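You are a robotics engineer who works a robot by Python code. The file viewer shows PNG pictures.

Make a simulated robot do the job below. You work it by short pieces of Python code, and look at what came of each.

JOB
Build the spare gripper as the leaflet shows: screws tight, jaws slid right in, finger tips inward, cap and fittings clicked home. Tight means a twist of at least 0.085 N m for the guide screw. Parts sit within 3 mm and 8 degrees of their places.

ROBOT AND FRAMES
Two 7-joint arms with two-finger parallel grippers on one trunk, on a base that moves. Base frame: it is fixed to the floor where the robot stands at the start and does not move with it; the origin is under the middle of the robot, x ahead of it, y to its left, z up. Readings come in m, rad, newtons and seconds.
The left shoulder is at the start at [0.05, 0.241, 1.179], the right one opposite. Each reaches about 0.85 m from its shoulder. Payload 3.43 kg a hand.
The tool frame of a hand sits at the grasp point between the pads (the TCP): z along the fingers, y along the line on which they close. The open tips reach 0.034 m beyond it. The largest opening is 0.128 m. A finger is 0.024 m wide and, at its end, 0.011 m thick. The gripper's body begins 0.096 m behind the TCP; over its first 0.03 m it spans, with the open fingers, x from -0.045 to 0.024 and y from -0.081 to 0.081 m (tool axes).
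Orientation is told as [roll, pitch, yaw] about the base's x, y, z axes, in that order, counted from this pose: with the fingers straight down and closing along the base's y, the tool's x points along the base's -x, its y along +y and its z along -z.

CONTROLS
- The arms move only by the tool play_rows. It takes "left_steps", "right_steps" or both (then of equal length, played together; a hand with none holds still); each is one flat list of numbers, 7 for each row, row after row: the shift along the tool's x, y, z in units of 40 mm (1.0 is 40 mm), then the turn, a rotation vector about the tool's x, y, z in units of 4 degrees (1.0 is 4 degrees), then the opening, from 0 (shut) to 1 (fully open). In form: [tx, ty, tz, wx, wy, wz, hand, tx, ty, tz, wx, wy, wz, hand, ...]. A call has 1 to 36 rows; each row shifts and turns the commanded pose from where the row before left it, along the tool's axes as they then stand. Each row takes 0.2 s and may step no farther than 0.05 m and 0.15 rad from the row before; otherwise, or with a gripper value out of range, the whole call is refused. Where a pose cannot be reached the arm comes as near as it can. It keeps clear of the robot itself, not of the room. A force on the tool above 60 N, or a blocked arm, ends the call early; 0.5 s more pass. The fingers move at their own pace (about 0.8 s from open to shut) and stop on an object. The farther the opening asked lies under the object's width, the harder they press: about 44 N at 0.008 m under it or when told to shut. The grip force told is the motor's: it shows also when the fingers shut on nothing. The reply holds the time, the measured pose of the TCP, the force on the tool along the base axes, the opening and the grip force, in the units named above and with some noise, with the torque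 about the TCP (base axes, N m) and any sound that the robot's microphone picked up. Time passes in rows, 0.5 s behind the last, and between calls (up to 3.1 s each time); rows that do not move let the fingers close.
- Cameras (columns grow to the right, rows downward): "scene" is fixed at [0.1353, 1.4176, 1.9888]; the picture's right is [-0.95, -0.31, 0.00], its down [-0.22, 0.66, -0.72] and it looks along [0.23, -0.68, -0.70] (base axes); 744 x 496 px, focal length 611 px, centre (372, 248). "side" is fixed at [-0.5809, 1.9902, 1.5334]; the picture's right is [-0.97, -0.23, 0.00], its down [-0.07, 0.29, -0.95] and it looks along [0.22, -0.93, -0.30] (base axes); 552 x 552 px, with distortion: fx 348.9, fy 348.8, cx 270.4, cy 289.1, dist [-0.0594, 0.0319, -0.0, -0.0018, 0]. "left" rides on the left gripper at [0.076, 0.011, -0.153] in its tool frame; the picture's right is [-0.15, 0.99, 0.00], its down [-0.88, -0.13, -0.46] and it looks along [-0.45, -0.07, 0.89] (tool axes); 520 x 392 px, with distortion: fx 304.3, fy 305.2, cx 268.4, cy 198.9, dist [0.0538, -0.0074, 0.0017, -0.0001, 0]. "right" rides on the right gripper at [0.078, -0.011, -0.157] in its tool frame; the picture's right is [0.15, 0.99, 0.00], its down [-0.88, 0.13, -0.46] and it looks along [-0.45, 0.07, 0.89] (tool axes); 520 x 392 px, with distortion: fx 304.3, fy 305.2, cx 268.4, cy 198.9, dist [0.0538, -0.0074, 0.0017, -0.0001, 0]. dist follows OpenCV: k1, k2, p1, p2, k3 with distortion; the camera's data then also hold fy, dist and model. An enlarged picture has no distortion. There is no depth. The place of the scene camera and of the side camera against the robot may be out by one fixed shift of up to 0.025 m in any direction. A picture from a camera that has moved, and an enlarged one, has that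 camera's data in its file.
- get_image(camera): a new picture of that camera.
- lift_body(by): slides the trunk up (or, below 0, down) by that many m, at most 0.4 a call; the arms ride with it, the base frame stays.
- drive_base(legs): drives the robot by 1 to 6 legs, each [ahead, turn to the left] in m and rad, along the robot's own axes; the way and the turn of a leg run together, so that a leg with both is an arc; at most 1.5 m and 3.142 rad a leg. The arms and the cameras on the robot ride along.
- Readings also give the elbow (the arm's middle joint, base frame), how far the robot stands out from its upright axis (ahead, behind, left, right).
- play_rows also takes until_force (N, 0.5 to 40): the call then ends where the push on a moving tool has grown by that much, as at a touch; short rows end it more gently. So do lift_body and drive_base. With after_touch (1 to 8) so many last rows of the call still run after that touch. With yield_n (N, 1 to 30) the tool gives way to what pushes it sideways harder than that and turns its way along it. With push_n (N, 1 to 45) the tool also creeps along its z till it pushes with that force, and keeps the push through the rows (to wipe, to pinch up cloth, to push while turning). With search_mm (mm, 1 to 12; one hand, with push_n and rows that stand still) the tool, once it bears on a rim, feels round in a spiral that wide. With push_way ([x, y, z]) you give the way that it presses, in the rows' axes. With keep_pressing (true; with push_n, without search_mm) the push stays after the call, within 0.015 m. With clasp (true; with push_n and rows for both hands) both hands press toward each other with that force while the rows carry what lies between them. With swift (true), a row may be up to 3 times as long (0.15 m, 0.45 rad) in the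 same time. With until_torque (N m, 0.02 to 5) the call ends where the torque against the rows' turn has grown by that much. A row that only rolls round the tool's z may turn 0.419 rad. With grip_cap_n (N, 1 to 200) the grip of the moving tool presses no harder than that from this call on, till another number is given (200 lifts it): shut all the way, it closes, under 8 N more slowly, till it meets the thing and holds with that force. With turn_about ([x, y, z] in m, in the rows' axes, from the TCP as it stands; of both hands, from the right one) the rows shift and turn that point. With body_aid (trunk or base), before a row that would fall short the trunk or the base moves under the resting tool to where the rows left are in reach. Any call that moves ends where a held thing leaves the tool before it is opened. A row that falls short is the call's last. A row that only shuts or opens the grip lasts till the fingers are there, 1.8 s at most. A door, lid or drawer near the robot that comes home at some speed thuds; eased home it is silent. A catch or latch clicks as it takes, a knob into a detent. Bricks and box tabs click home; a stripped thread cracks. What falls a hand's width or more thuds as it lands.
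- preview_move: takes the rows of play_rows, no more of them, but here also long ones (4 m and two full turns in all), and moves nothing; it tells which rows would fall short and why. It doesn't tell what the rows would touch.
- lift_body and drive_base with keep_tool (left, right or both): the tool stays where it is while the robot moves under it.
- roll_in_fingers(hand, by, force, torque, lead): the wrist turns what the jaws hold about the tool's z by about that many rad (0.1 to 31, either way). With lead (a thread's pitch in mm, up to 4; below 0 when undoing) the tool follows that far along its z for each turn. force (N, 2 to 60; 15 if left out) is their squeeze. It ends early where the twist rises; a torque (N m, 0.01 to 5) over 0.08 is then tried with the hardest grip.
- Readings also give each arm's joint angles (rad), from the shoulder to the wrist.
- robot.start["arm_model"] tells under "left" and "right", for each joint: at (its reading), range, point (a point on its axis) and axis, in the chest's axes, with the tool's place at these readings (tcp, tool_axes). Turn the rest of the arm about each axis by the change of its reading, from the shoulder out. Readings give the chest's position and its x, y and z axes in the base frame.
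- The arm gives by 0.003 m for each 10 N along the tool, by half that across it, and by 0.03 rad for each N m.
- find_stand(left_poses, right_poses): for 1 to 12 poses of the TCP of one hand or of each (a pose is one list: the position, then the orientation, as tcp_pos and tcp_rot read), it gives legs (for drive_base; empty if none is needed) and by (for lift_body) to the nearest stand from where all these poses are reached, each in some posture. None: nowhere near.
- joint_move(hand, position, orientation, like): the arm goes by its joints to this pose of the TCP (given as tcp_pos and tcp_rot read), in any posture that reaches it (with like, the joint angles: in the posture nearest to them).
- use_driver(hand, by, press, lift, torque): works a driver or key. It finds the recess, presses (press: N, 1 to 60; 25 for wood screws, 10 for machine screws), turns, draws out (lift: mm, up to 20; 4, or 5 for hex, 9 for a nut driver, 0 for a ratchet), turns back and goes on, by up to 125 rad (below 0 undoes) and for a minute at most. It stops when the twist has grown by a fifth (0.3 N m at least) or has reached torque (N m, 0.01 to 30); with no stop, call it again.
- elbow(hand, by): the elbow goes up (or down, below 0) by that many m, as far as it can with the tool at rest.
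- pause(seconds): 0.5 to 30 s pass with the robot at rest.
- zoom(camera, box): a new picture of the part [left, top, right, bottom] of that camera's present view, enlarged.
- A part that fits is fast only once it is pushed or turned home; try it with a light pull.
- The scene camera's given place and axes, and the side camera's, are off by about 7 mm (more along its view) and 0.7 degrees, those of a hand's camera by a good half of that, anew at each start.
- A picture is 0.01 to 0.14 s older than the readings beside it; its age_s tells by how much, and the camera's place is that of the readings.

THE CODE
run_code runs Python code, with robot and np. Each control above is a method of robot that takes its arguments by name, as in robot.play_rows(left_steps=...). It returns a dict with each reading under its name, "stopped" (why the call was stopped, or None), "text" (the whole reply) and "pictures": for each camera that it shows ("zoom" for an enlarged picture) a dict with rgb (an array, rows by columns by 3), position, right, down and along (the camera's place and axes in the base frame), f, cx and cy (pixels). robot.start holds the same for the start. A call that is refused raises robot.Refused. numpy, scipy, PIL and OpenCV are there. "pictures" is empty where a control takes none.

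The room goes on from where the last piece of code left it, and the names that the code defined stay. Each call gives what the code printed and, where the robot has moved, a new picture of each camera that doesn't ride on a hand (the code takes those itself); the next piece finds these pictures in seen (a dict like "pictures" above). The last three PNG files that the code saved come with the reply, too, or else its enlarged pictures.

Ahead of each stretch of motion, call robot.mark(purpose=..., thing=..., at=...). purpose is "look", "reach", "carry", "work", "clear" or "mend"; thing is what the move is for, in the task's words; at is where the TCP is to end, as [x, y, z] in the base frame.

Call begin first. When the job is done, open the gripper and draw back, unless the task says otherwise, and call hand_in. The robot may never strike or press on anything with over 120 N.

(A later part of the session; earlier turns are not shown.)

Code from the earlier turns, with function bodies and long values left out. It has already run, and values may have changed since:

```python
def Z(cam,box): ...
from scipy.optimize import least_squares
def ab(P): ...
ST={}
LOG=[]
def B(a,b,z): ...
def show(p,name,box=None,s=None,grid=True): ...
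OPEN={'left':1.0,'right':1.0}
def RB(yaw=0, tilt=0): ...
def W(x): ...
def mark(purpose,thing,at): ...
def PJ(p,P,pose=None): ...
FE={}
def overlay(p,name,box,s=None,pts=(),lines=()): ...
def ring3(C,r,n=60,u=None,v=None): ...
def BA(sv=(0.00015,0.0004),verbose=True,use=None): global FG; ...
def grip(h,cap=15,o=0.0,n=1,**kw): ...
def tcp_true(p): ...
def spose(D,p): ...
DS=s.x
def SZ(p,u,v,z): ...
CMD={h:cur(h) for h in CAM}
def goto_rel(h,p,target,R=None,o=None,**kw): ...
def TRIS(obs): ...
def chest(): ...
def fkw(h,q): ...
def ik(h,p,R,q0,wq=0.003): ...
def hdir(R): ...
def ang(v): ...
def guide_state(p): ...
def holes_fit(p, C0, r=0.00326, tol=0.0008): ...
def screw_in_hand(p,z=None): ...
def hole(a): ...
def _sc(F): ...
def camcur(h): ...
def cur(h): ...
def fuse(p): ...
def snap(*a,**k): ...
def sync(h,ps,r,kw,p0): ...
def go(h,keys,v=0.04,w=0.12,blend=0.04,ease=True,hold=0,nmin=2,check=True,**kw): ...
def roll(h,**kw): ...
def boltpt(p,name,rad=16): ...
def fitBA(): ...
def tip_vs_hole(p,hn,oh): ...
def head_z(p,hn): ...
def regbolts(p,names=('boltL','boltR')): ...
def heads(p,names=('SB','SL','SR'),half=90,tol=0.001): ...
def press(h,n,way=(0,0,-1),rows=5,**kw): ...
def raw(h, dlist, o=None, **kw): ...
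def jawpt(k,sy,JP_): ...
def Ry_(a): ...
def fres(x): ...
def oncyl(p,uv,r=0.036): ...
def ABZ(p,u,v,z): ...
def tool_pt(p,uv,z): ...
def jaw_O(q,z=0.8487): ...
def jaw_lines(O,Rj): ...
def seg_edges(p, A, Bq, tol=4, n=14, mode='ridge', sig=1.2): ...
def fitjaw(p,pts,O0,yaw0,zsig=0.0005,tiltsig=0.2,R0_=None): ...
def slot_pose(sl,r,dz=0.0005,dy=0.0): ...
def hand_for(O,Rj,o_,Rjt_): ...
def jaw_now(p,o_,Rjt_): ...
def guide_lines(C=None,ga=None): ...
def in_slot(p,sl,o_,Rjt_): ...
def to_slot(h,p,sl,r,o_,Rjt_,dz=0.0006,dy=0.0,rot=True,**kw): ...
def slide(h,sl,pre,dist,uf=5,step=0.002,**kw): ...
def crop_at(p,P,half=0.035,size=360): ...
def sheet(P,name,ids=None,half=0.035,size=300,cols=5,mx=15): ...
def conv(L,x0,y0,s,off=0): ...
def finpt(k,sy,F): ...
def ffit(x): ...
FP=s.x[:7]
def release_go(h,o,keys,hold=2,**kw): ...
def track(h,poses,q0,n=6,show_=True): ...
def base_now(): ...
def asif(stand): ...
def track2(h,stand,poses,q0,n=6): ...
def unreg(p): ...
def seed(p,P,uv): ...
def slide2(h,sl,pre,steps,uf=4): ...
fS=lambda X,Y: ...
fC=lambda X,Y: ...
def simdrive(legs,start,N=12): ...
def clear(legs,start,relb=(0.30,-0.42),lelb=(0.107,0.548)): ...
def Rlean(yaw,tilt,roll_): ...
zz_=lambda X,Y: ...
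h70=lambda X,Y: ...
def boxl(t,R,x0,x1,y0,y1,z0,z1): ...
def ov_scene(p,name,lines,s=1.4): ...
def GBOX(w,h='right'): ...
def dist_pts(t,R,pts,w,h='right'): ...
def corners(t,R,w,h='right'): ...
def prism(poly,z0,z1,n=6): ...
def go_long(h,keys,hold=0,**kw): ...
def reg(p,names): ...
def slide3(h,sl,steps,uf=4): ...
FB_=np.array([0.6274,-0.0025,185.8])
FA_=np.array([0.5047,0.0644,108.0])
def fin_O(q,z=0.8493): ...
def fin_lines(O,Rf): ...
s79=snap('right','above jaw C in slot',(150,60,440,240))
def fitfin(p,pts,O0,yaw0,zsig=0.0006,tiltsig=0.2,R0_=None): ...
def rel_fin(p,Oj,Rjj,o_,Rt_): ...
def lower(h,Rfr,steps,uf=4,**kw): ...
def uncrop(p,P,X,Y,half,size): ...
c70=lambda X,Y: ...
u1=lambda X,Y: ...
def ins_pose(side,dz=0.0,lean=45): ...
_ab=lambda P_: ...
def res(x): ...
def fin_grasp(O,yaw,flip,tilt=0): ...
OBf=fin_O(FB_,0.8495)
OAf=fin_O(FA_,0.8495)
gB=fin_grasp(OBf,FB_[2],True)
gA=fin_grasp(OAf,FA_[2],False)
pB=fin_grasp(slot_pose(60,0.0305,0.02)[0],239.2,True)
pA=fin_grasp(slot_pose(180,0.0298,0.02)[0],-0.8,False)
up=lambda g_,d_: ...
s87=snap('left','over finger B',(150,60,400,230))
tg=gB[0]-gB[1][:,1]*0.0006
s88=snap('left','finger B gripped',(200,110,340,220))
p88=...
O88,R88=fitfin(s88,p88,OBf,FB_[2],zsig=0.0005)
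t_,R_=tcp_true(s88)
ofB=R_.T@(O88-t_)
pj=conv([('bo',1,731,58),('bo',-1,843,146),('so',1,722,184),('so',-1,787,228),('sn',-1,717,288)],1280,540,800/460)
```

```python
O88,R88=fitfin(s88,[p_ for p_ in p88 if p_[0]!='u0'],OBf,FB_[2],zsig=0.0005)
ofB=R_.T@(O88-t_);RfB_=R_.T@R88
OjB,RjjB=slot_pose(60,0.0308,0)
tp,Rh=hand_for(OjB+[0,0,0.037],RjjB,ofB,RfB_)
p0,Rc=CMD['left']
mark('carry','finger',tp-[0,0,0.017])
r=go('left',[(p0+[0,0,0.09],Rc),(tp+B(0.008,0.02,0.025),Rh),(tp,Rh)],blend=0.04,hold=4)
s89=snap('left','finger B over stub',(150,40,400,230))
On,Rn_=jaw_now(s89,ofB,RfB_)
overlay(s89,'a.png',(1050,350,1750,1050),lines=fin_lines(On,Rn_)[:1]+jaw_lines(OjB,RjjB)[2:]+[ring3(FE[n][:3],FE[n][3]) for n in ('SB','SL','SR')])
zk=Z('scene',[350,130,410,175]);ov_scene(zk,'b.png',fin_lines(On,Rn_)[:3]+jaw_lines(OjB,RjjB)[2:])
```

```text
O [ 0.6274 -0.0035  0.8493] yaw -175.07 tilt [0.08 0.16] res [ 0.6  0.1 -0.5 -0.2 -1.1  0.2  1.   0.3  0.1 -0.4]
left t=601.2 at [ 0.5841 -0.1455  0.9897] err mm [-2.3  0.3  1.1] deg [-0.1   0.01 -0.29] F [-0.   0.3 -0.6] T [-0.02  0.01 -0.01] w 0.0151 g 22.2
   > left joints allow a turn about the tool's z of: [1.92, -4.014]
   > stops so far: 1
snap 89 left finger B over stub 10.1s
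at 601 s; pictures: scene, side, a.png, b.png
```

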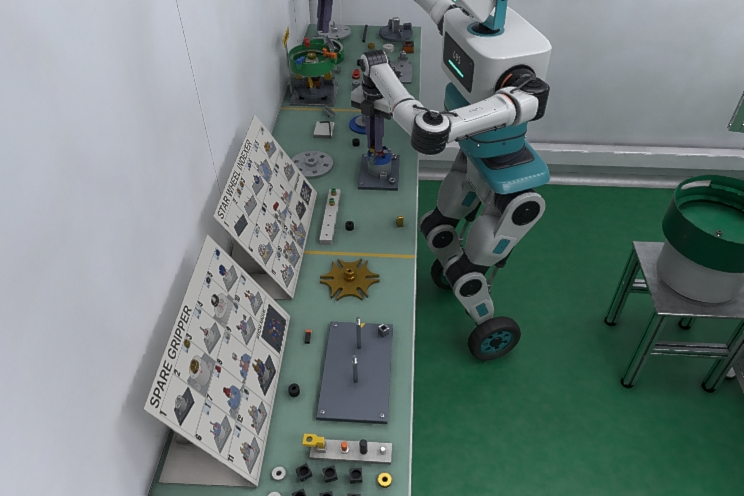

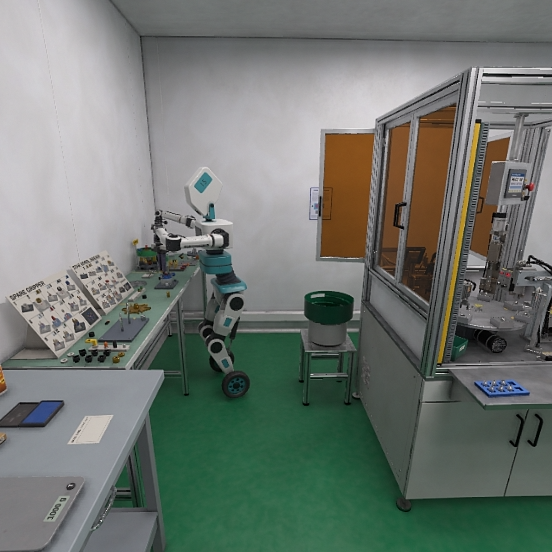

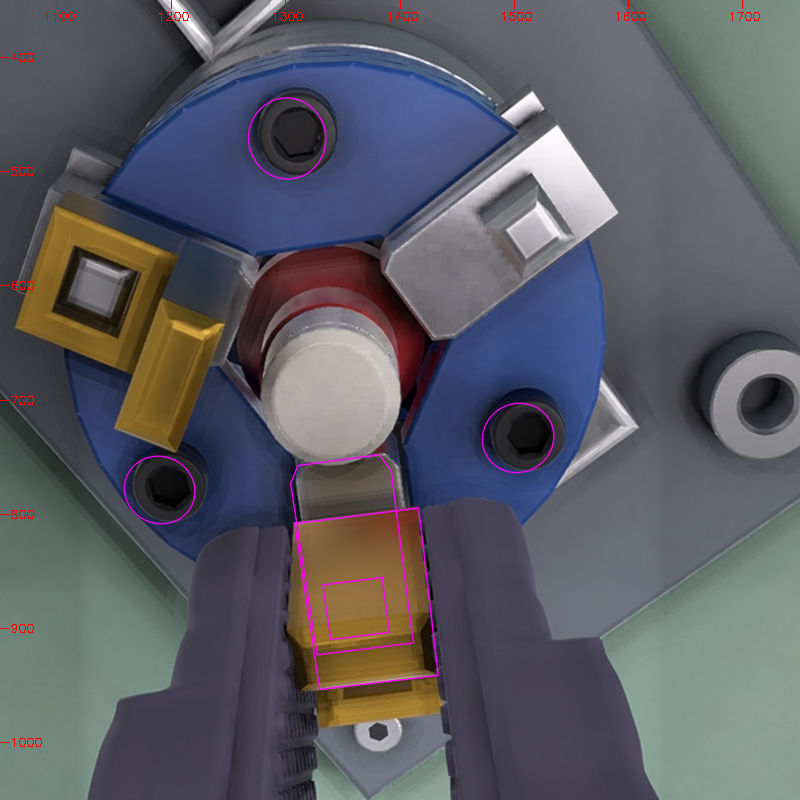

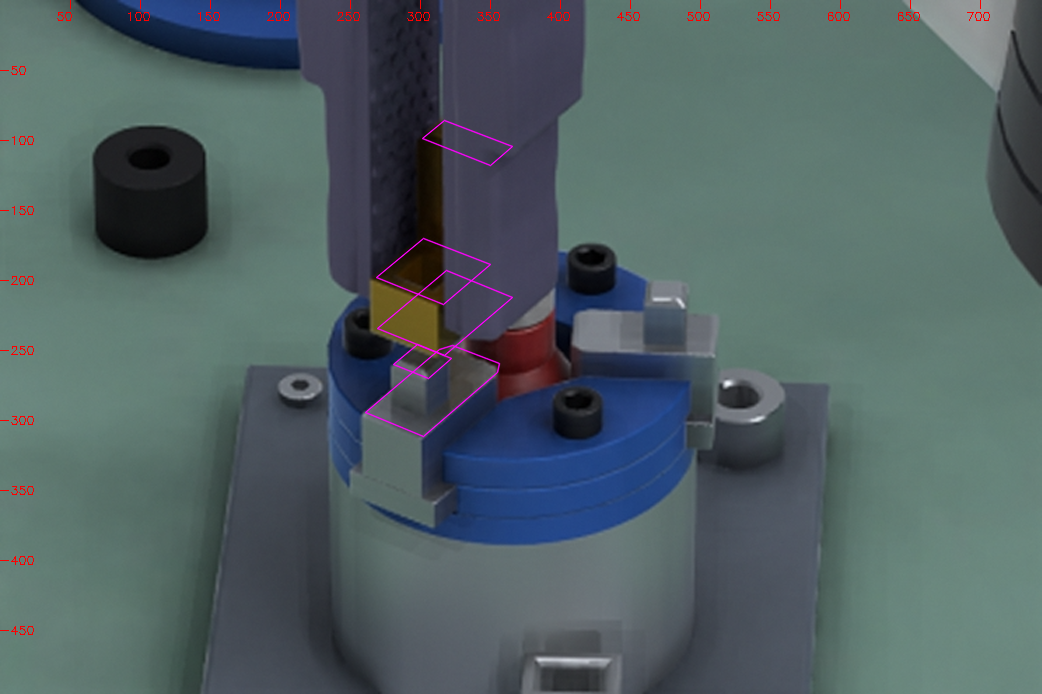

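```python
seed(s89,FE['SR'][:3],(1308,468));heads(s89,('SL','SR','SB'),tol=0.0008,half=80);BA(sv=(0.0007,0.0006),verbose=False)
On,Rn_=rel_fin(s89,OjB,RjjB,ofB,RfB_)
OjC,RjjC=slot_pose(180,0.0298,0)
overlay(s89,'a.png',(1250,420,1650,1000),lines=fin_lines(On,Rn_)[:3]+jaw_lines(OjB,RjjB)[2:]+jaw_lines(OjC,RjjC)[2:])
```

```text
SL        s89 [ 0.5591 -0.1439  0.9309] r 4.85 rms 0.03 n 54
SR        s89 [ 0.5592 -0.1924  0.931 ] r 4.81 rms 0.03 n 51
SB        s89 [ 0.6013 -0.1681  0.931 ] r 4.71 rms 0.02 n 54
cost 102.4 FG [ 0.72 11.75 33.9 ] tips rms 0.64
left [ -2.96  -0.02 -13.22   5.55  -1.45  -6.58] sd [0.25 0.36 0.42 1.36 1.07 0.7 ]
right [-2.82 -0.52  1.22 -1.4  -3.28 -0.67] sd [0.17 0.26 0.4  0.76 0.76 0.64]
finger rel. jaw mm [ 0.75 -0.67 37.95] above stub top 7.9 rot [ 0.05 -0.09 -0.29]
at 601 s; pictures: a.png
```

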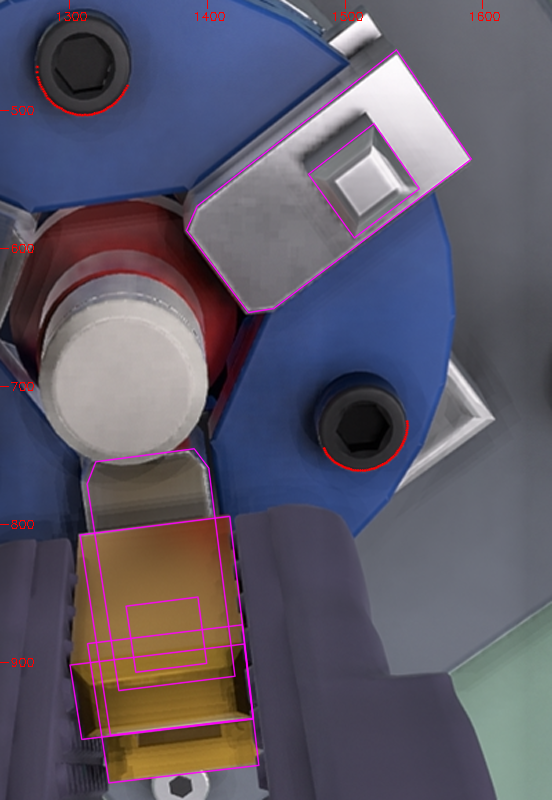

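```python
r=lower('left',RjjB,[(-0.4,0.4,-2.5),(-0.2,0.25,-2.5),1.5]+[1.0]*4+[2]*3+[0.8]*6,uf=4)
s90=snap('left','finger B down',(150,60,400,230))
On,Rn_=rel_fin(s90,OjB,RjjB,ofB,RfB_)
show(Z('scene',[350,130,410,175]),'c.png',s=1.4)
```

```text
left t=604.7 at [ 0.5863 -0.1461  0.9712] F [ 0.7 -0.6 -0.4] T [ 0.02 -0.01  0.  ] w 0.0151 g 21.5
   > left joints allow a turn about the tool's z of: [1.92, -4.014]
   > stops so far: 1
   > stopped in row 15 (left hand): the force on the tool changed by as much as was asked; the commanded pose now lies on the row's line, as far along as the tool got
   STOPPED stopped in row 15 (left hand): the force on the tool changed by as much as was asked; the commanded pose now lies on the row's line, as far along as the tool got
moved mm [  2.3  -0.6 -18.4] mean force None
frame: moved [ -0.6   2.3 -18.4] F [ 0.2  0.9 -0.4] T [0.   0.02 0.  ]
snap 90 left finger B down 7.7s
finger rel. jaw mm [ 0.42  0.22 19.68] above stub top -10.3 rot [ 0.02 -0.13 -0.35]
at 605 s; pictures: scene, side, c.png
```

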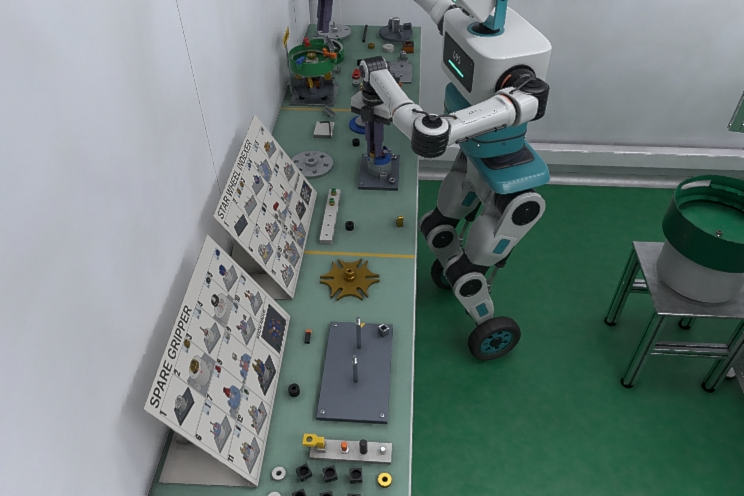

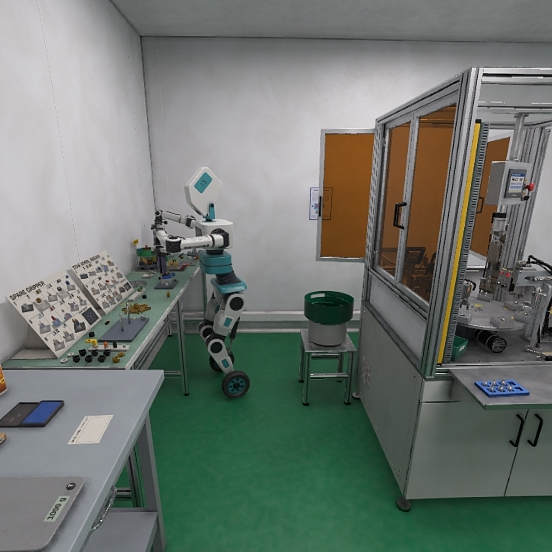

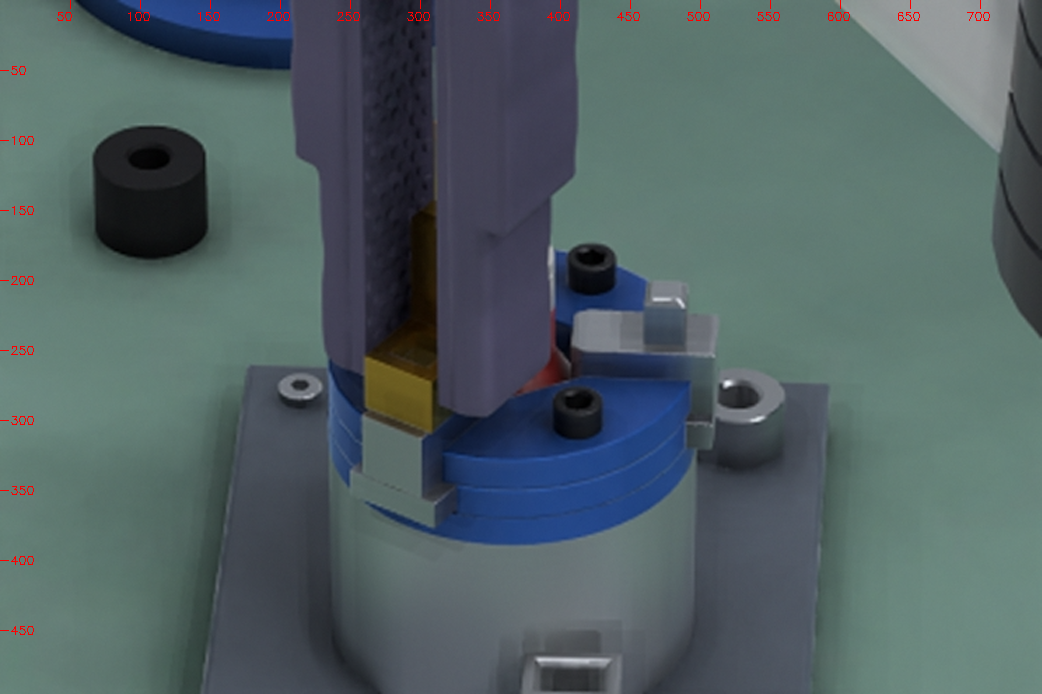

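```python
p0,Rc=CMD['left']
mark('clear','finger',p0+[0,0,0.045])
r=release_go('left',W(0.024),[(p0+[0,0,0.045],Rc,W(0.024))],hold=0,v=0.03)
s91=snap('left','above finger B',(150,40,400,230))
mark('reach','finger',gA[0])
r=go('left',[(B(0.535,-0.02,1.02),RB(88,0),W(0.028)),up(gA,0.075),up(gA,0.045)],hold=3)
s92=snap('left','over finger A',(150,60,400,230))
overlay(s92,'a.png',(1050,500,1650,1000),lines=fin_lines(OAf,Ry_(FA_[2])))
show(s91,'b.png',(1050,350,1750,1050))
```

```text
left t=606.5 at [ 0.5867 -0.1463  1.0173] err mm [ 0.3 -0.2  1.1] deg [-0.15 -0.15 -0.22] F [ 0.5 -0.2  0.7] T [0.   0.04 0.01] w 0.0240 g 0.1
   > left joints allow a turn about the tool's z of: [1.92, -4.014]
   > stops so far: 1
snap 91 left above finger B 9.2s
left t=609.6 at [0.5033 0.0698 0.9342] err mm [ 0.3  0.2 -0.3] deg [-0.15  0.03  0.14] F [-0.5 -0.7 -0.3] T [-0.02  0.03  0.02] w 0.0282 g 0.1
   > left joints allow a turn about the tool's z of: [2.269, -3.491]
   > stops so far: 1
snap 92 left over finger A 7.9s
at 610 s; pictures: scene, side, a.png, b.png
```

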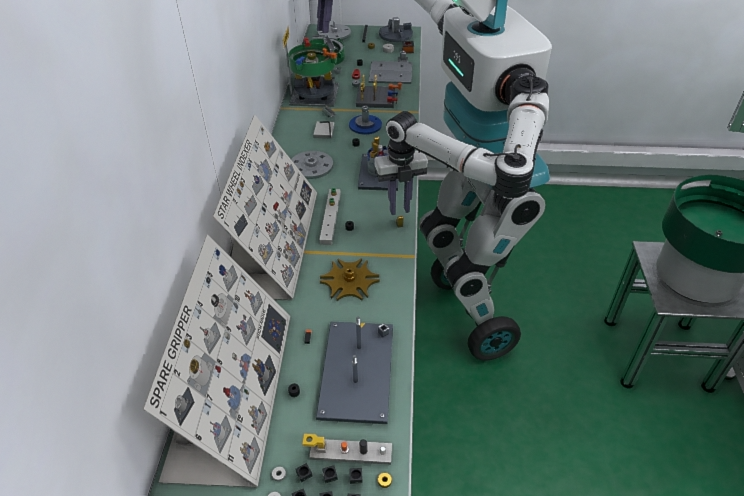

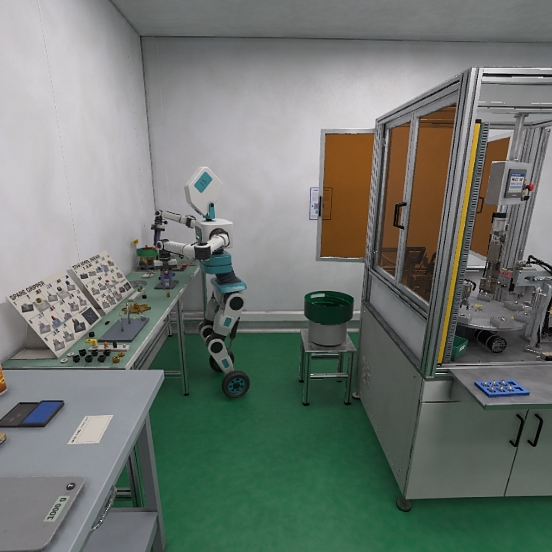

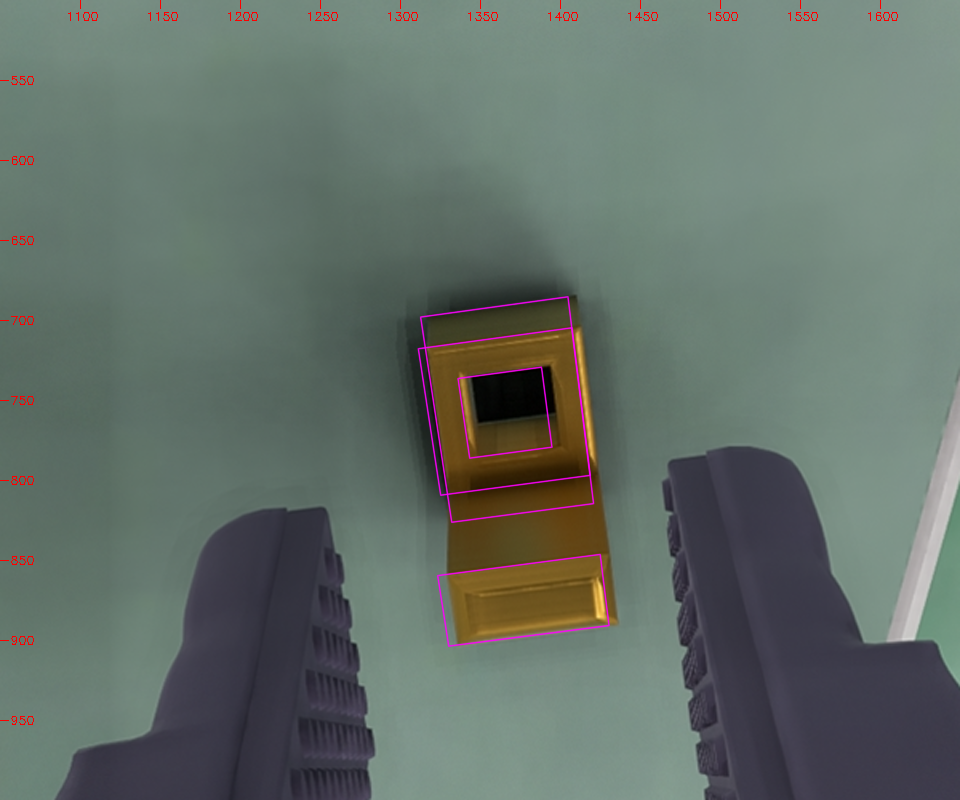

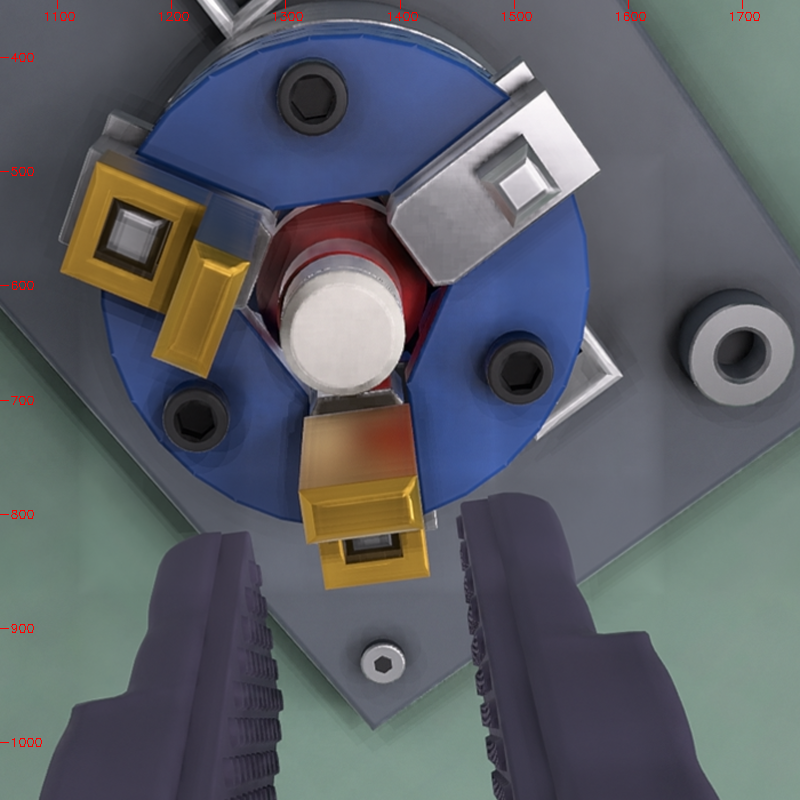

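```python
tg=gA[0]+gA[1][:,1]*0.0009
r=goto_rel('left',s92,tg,R=gA[1],v=0.015,until_force=3,hold=0)
r=grip('left',cap=25,o=0.0)
s93=snap('left','finger A gripped',(200,110,340,230))
show(s93,'a.png',(1270,760,1490,1080))
```

```text
left t=611.9 at [0.5023 0.07   0.8909] err mm [0.4 0.8 1.2] deg [ 0.24  0.02 -0.3 ] F [0.2 0.4 0.1] T [ 0.    0.01 -0.03] w 0.0282 g 0.1
   > left joints allow a turn about the tool's z of: [2.269, -3.665]
   > stops so far: 1
left t=613.3 at [0.5023 0.07   0.8907] F [0.2 0.6 0. ] T [ 0.02  0.05 -0.04] w 0.0155 g 22.4
   > left joints allow a turn about the tool's z of: [2.269, -3.665]
   > stops so far: 1
snap 93 left finger A gripped 4.6s
at 613 s; pictures: scene, side, a.png
```

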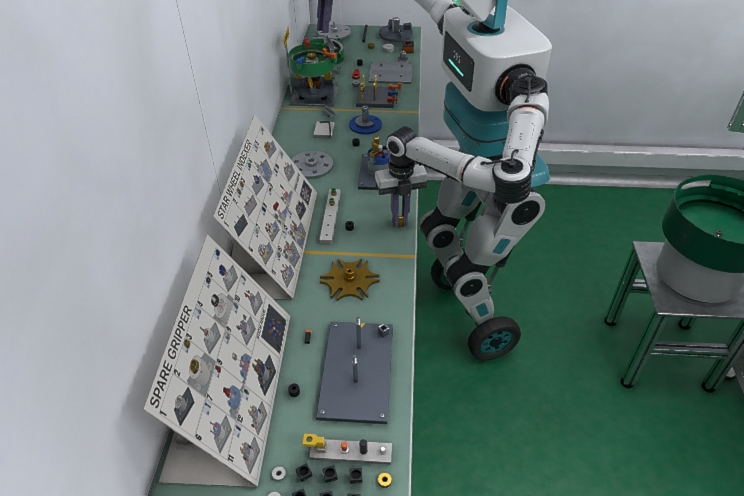

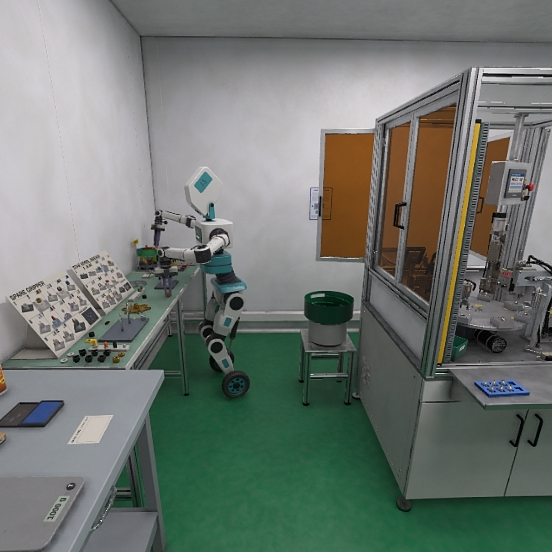

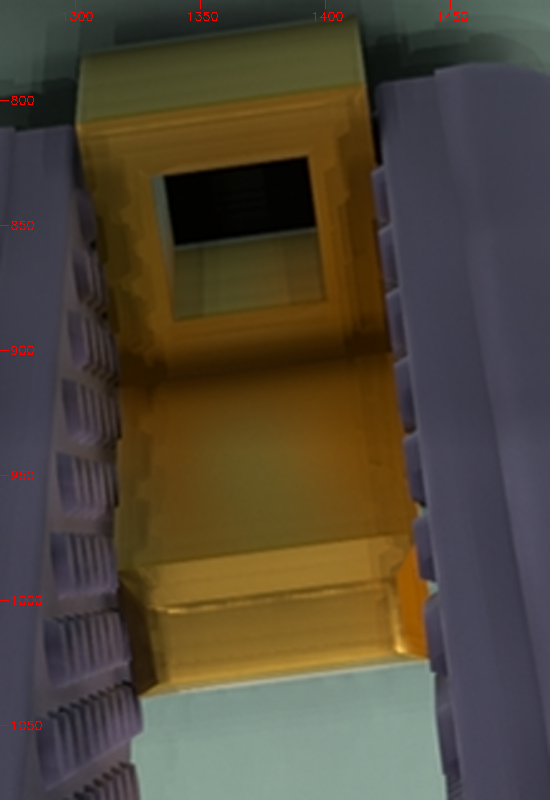

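```python
p93=conv([('ob',-1,81,55),('ob',1,355,15),('ot',-1,77,124),('ot',1,364,83),('ho',-1,152,176),('ho',1,308,156),('hi',-1,173,320),('hi',1,327,300)],1270,760,2.5)
O93,R93=fitfin(s93,p93,OAf,FA_[2],zsig=0.0005)
t_,R_=tcp_true(s93);ofA=R_.T@(O93-t_);RfA_=R_.T@R93;print(np.round(ofA*1000,2))
tp,Rh=hand_for(OjC+[0,0,0.037],RjjC,ofA,RfA_)
p0,Rc=CMD['left']
mark('carry','finger',tp-[0,0,0.017])
r=go('left',[(p0+[0,0,0.09],RB(95,0)),(B(0.505,-0.12,1.015),RB(15,0)),(tp+B(-0.008,0,0.015),Rh),(tp,Rh)],blend=0.04,hold=4)
s94=snap('left','finger A over stub',(150,60,400,240))
On,Rn_=jaw_now(s94,ofA,RfA_)
overlay(s94,'a.png',(1050,550,1750,1150),lines=fin_lines(On,Rn_)[:1]+jaw_lines(OjC,RjjC)+[ring3(FE[n][:3],FE[n][3]) for n in ('SB','SL','SR')])
```

```text
O [0.5041 0.0647 0.8497] yaw 107.93 tilt [-0.1  -0.07] res [ 0.7 -0.7 -0.1  0.   0.1 -0.  -0.4  0.5 -0.2  0.4 -0.5 -0.1  0.6  0.  -0.  -0.2]
[ 5.81 -0.06 40.92]
left t=614.9 at [0.5017 0.0559 0.974 ] err mm [-47.6 223.4 -15.3] deg [ 0.02 -0.3  91.54] F [0.2 0.4 0. ] T [-0.05 -0.03  0.02] w 0.0001 g 23.2
   > left joints allow a turn about the tool's z of: [2.094, -3.84]
   > stops so far: 1
   > stopped in row 6 (left hand): the held thing left the tool; the commanded pose is now the measured one
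   STOPPED stopped in row 6 (left hand): the held thing left the tool; the commanded pose is now the measured one
snap 94 left finger A over stub 9.3s
at 615 s; pictures: scene, side, a.png
```

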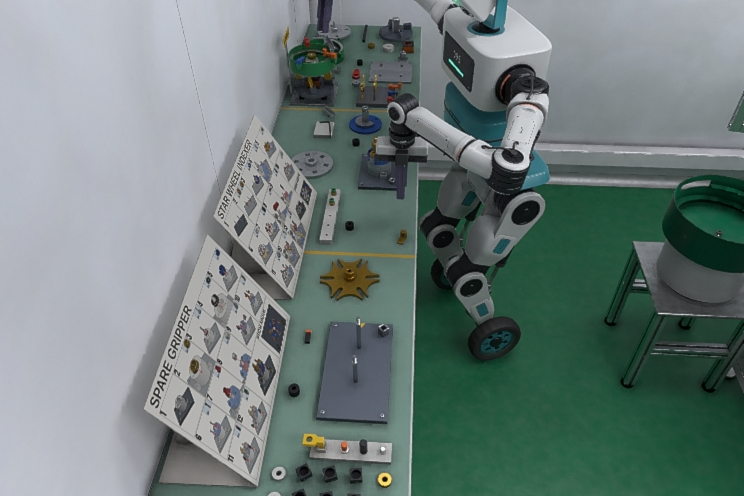

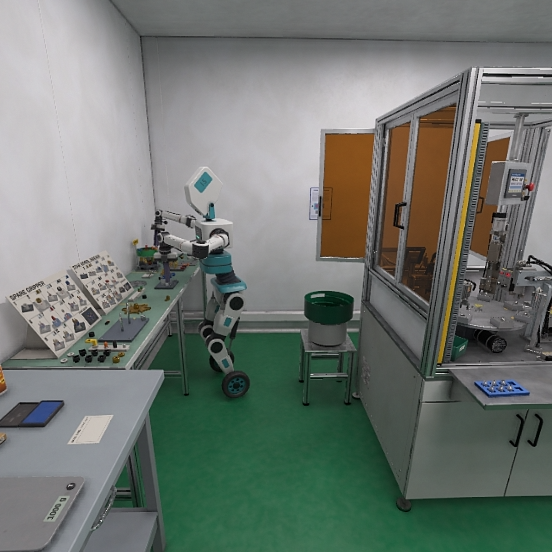

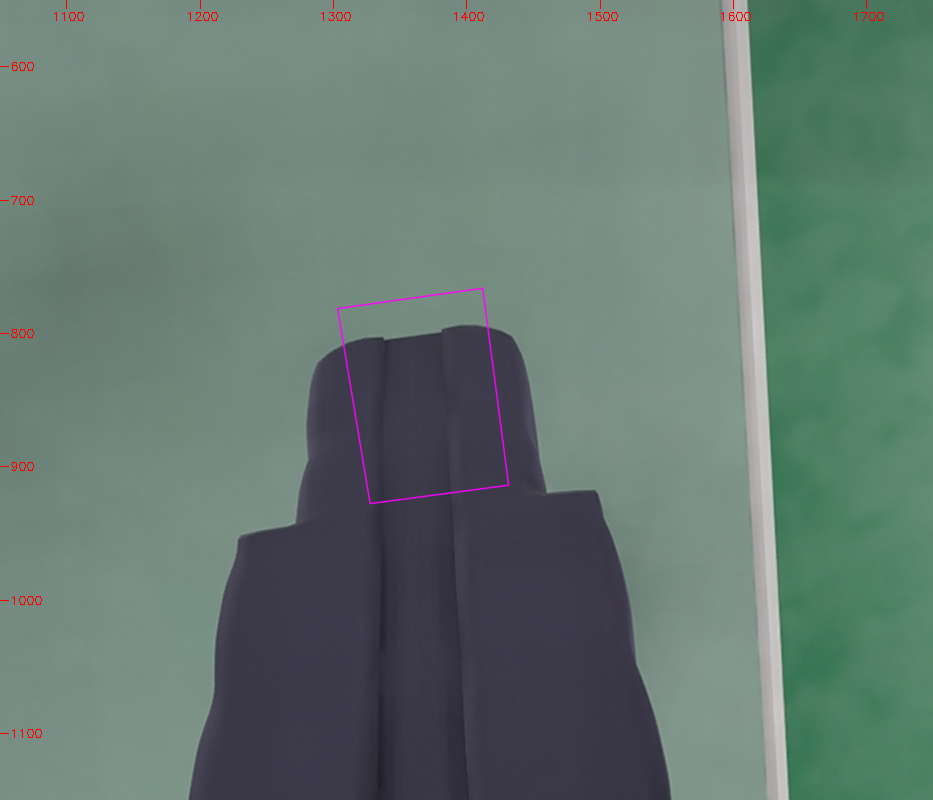

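```python
print(LOG[-1]['text'])
zf_=Z('scene',[380,215,425,255]);show(zf_,'a.png',s=1.4)
zg_=Z('side',[150,285,185,315]);show(zg_,'b.png')
s95=snap('left','after slip',(100,100,420,330));show(s95,'c.png',(500,500,2100,1650))
```

```text
time_s: 614.9
left_tcp_pos: [0.4725, 0.1785, 0.9747]
left_tcp_rot: [-0.003, -0.005, 1.83]
left_wrist_force: [0.1, 0.4, 0.0]
left_ft_torque: [-0.04, -0.04, 0.02]
left_gripper_width: 0.0001
left_finger_force: 23.2
left_joint angles: [1.494, 1.002, -1.37, 2.084, -1.546, 1.712, -0.852]
left_elbow: [0.197, 0.2909, 1.166]
right_tcp_pos: [1.0006, -0.6035, 1.0335]
right_tcp_rot: [0.0, -0.231, 1.161]
right_wrist_force: [-0.2, -0.1, 0.3]
right_ft_torque: [0.0, 0.02, 0.02]
right_gripper_width: 0.0174
right_finger_force: 0.0
right_joint angles: [2.183, 1.482, -1.936, 0.901, 1.669, -1.696, -1.108]
right_elbow: [0.6869, -0.6378, 1.2004]
left joints allow a turn about the tool's z of: [2.094, -3.84]
trunk travel left (down, up): [-0.349, 0.052]
robot x, y, heading: [0.2942, -0.2447, 0.618]
stands out: [0.461, 0.28, 0.556, 0.795]
chest position: [0.2936, -0.2439, 1.1771]
chest axes: [[0.814, 0.5809, 0.0], [-0.5809, 0.814, -0.0005], [-0.0003, 0.0004, 1.0]]
stops so far: 1
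stopped in row 6 (left hand): the held thing left the tool; the commanded pose is now the measured one
snap 95 left after slip 19.4s
at 615 s; pictures: a.png, b.png, c.png
```

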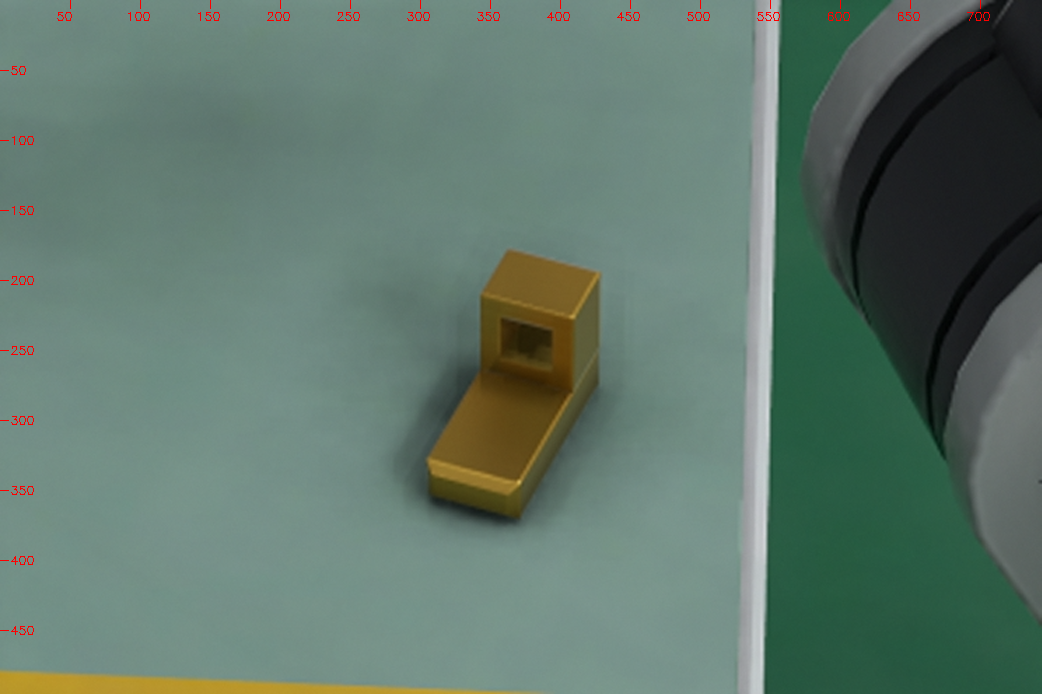

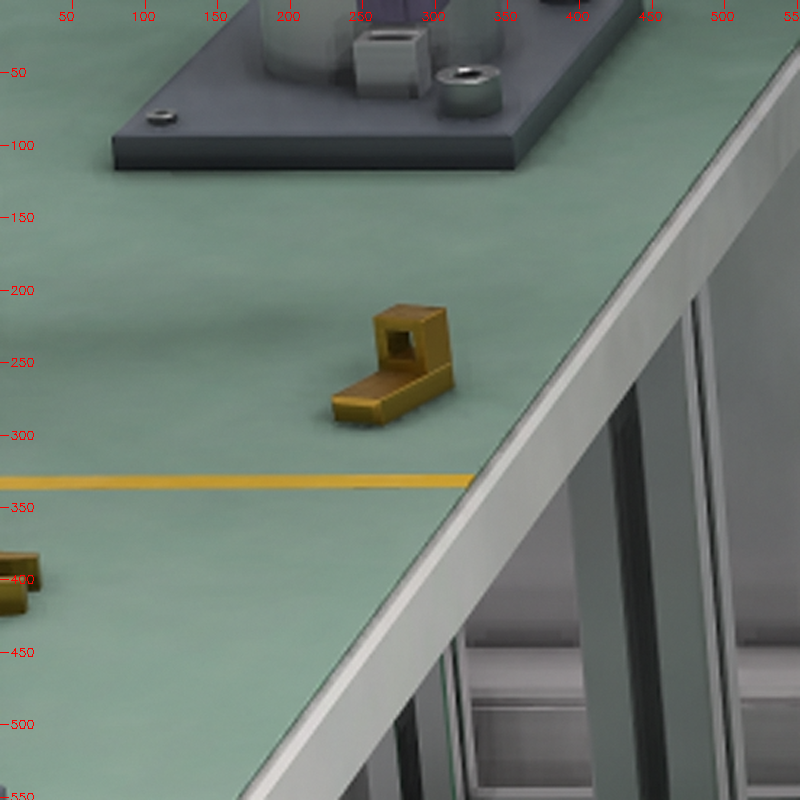

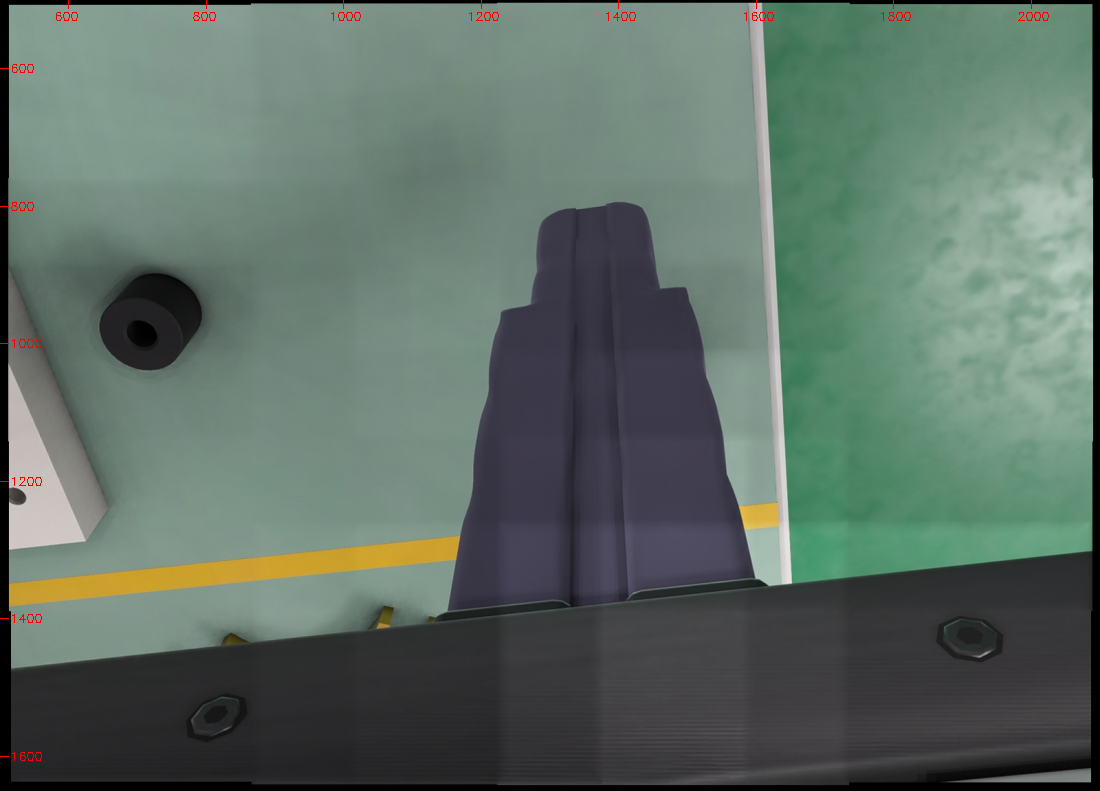

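```python
def Rlie(ph): return Ry_(ph)@np.array([[0,0,1],[0,1,0],[-1,0,0]],float)
pl=[('ob',-1,509,250),('ob',1,601,272),('ot',1,574,317),('ot',-1,481,294),('u0',-1,428,459),('u0',1,519,482),('u1',-1,429,494),('u1',1,518,519),('ib',1,598,384)]
def res(x):
    O=B(x[0],x[1],0.8495+FP[2]);R_=Rlie(x[2]);ps_=spose(DS,zf_)
    return np.ravel([PJ(zf_,O+R_@finpt(k,sy,FP),ps_)-((X+.5)/1.4-.5,(Y+.5)/1.4-.5) for k,sy,X,Y in pl])
s=least_squares(res,[0.5,0.13,75],x_scale=[1e-3,1e-3,1]);LA=s.x;print(LA,s.fun.std())
OL=B(LA[0],LA[1],0.8495+FP[2]);RL=Rlie(LA[2])
print('bench pts',SZ(Z('scene',[320,250,380,310]),372,248,0.86))
def lie_grasp(OL,ph,g):
    R_=RB(ph,-g);tip=OL+Rlie(ph)@[0,0,0.010];tip[2]=0.8495+0.002+0.012*np.sin(np.radians(g));return tip-R_[:,2]*0.034,R_
for g in (30,38,45):
    print('lean',g)
    gl=lie_grasp(OL,LA[2],g);o_=gl[1].T@(OL-gl[0]);Rr=gl[1].T@RL
    for (a_,b_,yw) in ((0.57,0.06,45),):
        st_=hand_for(B(a_,b_,0.85),Ry_(yw),o_,Rr)
        track('left',[(gl[0]-gl[1][:,2]*0.04,gl[1]),gl,up(gl,0.05),up(st_,0.03),st_,fin_grasp(B(a_,b_,0.85),yw,False)],ST['left_joint angles'])
        print(' lowest hand point at set-down',np.round(corners(*st_,0.016,'left')[:,2].min(),4),'at pick',np.round(corners(*gl,0.028,'left')[:,2].min(),4))
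```

```text
[ 0.48868  0.1142  70.87414] 1.1839402117294522
bench pts [0.6205 0.2962 0.86  ]
lean 30
[ 1.3   1.05 -1.33  1.39 -1.21  1.74 -1.92] e 0.0000 elbow [0.2442 0.2356 1.1357] wrist [0.5427 0.27   1.126 ]
[ 1.23  1.06 -1.36  1.46 -1.23  1.64 -1.9 ] e 0.0000 elbow [0.2378 0.2351 1.1249] wrist [0.5362 0.2512 1.0914]
[ 1.31  1.08 -1.32  1.49 -1.19  1.73 -1.84] e 0.0000 elbow [0.2358 0.2377 1.1403] wrist [0.5362 0.2512 1.1414]
[ 1.52  0.56 -2.18  2.34 -2.81  1.92 -0.8 ] e 0.0001 elbow [0.3826 0.1709 1.1519] wrist [ 0.4098 -0.1004  1.0251]
[ 1.53  0.48 -2.3   2.28 -2.81  1.87 -0.68] e 0.0000 elbow [0.3995 0.1556 1.1523] wrist [ 0.4097 -0.1003  0.995 ]
[ 1.7   0.8  -1.9   1.78 -1.53  1.32 -1.76] e 0.0000 elbow [0.322  0.2109 1.1991] wrist [0.5738 0.0638 1.126 ]
 lowest hand point at set-down 0.8487 at pick 0.851
lean 38
[ 1.27  0.98 -1.32  1.18 -1.14  1.83 -2.03] e 0.0000 elbow [0.2641 0.2293 1.1258] wrist [0.5544 0.3039 1.1032]
[ 1.2   1.01 -1.34  1.28 -1.14  1.73 -2.  ] e 0.0000 elbow [0.2532 0.23   1.1149] wrist [0.5464 0.2807 1.0717]
[ 1.28  1.03 -1.31  1.33 -1.1   1.81 -1.93] e 0.0000 elbow [0.2496 0.2338 1.1314] wrist [0.5464 0.2807 1.1217]
[ 1.29  0.72 -1.8   2.36 -2.81  1.89 -1.12] e 0.0001 elbow [0.3332 0.1962 1.105 ] wrist [ 0.4237 -0.0864  1.0563]
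[ 1.38  0.67 -2.    2.31 -2.81  1.82 -0.97] e 0.0000 elbow [0.35   0.1897 1.1198] wrist [ 0.4236 -0.0864  1.0262]
[ 1.49  0.83 -1.62  1.78 -1.65  1.47 -1.76] e 0.0000 elbow [0.3153 0.2143 1.1567] wrist [0.5738 0.0638 1.126 ]
 lowest hand point at set-down 0.8498 at pick 0.8509
lean 45
[ 1.25  0.9  -1.32  0.97 -1.09  1.92 -2.14] e 0.0001 elbow [0.2864 0.2204 1.1159] wrist [0.5637 0.3307 1.0793]
[ 1.17  0.94 -1.32  1.11 -1.07  1.82 -2.09] e 0.0000 elbow [0.2699 0.2232 1.1046] wrist [0.5545 0.304  1.0509]
[ 1.25  0.98 -1.29  1.18 -1.04  1.88 -2.  ] e 0.0000 elbow [0.2642 0.2286 1.1223] wrist [0.5545 0.304  1.1009]
[ 1.26  0.78 -1.65  2.35 -2.66  1.84 -1.21] e 0.0000 elbow [0.3193 0.2034 1.104 ] wrist [ 0.4383 -0.0717  1.0809]
[ 1.21  0.77 -1.71  2.31 -2.74  1.79 -1.19] e 0.0000 elbow [0.3172 0.2005 1.0908] wrist [ 0.4383 -0.0717  1.0509]
[ 1.3   0.82 -1.38  1.78 -1.75  1.6  -1.78] e 0.0000 elbow [0.3117 0.2109 1.1199] wrist [0.5738 0.0638 1.126 ]
 lowest hand point at set-down 0.8508 at pick 0.8508
at 615 s; pictures: 1607_zoom.png
```

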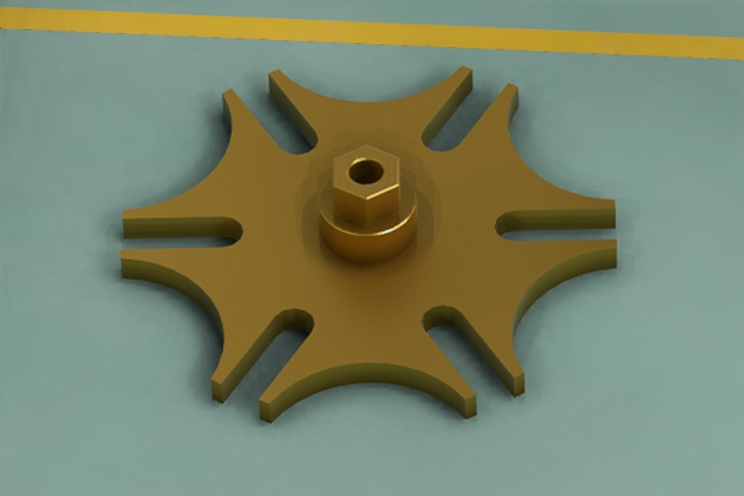

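```python
def lie_grasp(OL,ph,g):
    R_=RB(ph,-g);tip=OL+Rlie(ph)@[0,0,0.0115];tip[2]=0.8495+0.0025+0.012*np.sin(np.radians(g));return tip-R_[:,2]*0.034,R_
gl=lie_grasp(OL,LA[2],45);o_=gl[1].T@(OL-gl[0]);Rr=gl[1].T@RL
for (a_,b_,yw) in ((0.60,0.03,0),(0.61,0.02,-15),(0.60,0.05,20),(0.55,0.13,71)):
    print(a_,b_,yw)
    st_=hand_for(B(a_,b_,0.85),Ry_(yw),o_,Rr)
    q=track('left',[gl,up(gl,0.05)],ST['left_joint angles'],show_=False)
    track('left',[up(st_,0.03),st_,fin_grasp(B(a_,b_,0.85),yw,False)],q)
    print(' cam',ab(st_[0]+st_[1]@[0.08,0.011,-0.155]))
```

```text
0.6 0.03 0
[ 1.04  1.17 -1.38  2.37 -2.59  1.02 -2.1 ] e 0.0001 elbow [0.1965 0.2366 1.1093] wrist [0.4132 0.03   1.0824]
[ 0.97  1.15 -1.42  2.33 -2.7   0.97 -2.07] e 0.0000 elbow [0.1967 0.2337 1.0974] wrist [0.4132 0.03   1.0524]
[ 1.32  0.67 -1.39  1.69 -1.76  1.61 -2.52] e 0.0000 elbow [0.3503 0.1888 1.1168] wrist [0.6054 0.03   1.126 ]
 cam [0.4139 0.041  0.9386]
0.61 0.02 -15
[ 1.02  1.22 -1.32  2.26 -2.29  0.78 -2.55] e 0.0000 elbow [0.1836 0.2381 1.1149] wrist [0.4296 0.0684 1.0824]
[ 0.95  1.19 -1.35  2.22 -2.39  0.73 -2.52] e 0.0000 elbow [0.185  0.2356 1.1037] wrist [0.4296 0.0684 1.0524]
[ 1.34  0.63 -1.41  1.65 -1.76  1.6  -2.77] e 0.0000 elbow [0.3624 0.1811 1.1195] wrist [0.6152 0.0186 1.126 ]
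 cam [0.4331 0.0788 0.9386]
0.6 0.05 20
[ 1.14  1.01 -1.5   2.38 -2.72  1.39 -1.7 ] e 0.0000 elbow [0.2473 0.2282 1.1017] wrist [ 0.4245 -0.0139  1.0824]
[ 1.16  1.   -1.63  2.33 -2.81  1.33 -1.63] e 0.0002 elbow [0.2516 0.2272 1.1012] wrist [ 0.4247 -0.0138  1.0526]
[ 1.37  0.72 -1.46  1.66 -1.72  1.56 -2.22] e 0.0000 elbow [0.3418 0.197  1.1308] wrist [0.6051 0.0519 1.126 ]
 cam [ 0.4214 -0.0033  0.9386]
0.55 0.13 71
[ 1.37  0.76 -1.69  2.17 -2.44  1.96 -0.92] e 0.0000 elbow [0.3287 0.2037 1.1268] wrist [ 0.4892 -0.0466  1.0824]
[ 1.32  0.75 -1.74  2.13 -2.51  1.91 -0.89] e 0.0000 elbow [0.3293 0.2006 1.1135] wrist [ 0.4892 -0.0466  1.0524]
[ 1.34  0.98 -1.42  1.75 -1.71  1.55 -1.51] e 0.0000 elbow [0.2667 0.2301 1.1356] wrist [0.5518 0.1351 1.126 ]
 cam [ 0.479  -0.0423  0.9386]
at 615 s; pictures: none, as the robot has not moved
```

```python
mark('mend','finger',gl[0])
hov=gl[0]-gl[1][:,2]*0.04
OPEN['left']=W(0.03)
r=go('left',[(hov+B(-0.005,-0.02,0.02),RB(LA[2]+4,-35),W(0.03)),(hov,gl[1])],blend=0.02,hold=2)
s96=snap('left','over lying finger A',(150,80,400,240))
overlay(s96,'a.png',(1100,550,1650,1050),lines=fin_lines(OL,RL))
```

```text
left t=617.6 at [0.5097 0.1728 0.9125] err mm [ 0.1 -1.7 -0.3] deg [-0.12 -0.13 -0.06] F [ 0.4  0.3 -1. ] T [-0.   -0.02 -0.01] w 0.0300 g 0.2
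   > left joints allow a turn about the tool's z of: [0.873, -5.236]
   > stops so far: 1
snap 96 left over lying finger A 8.8s
at 618 s; pictures: scene, side, a.png
```

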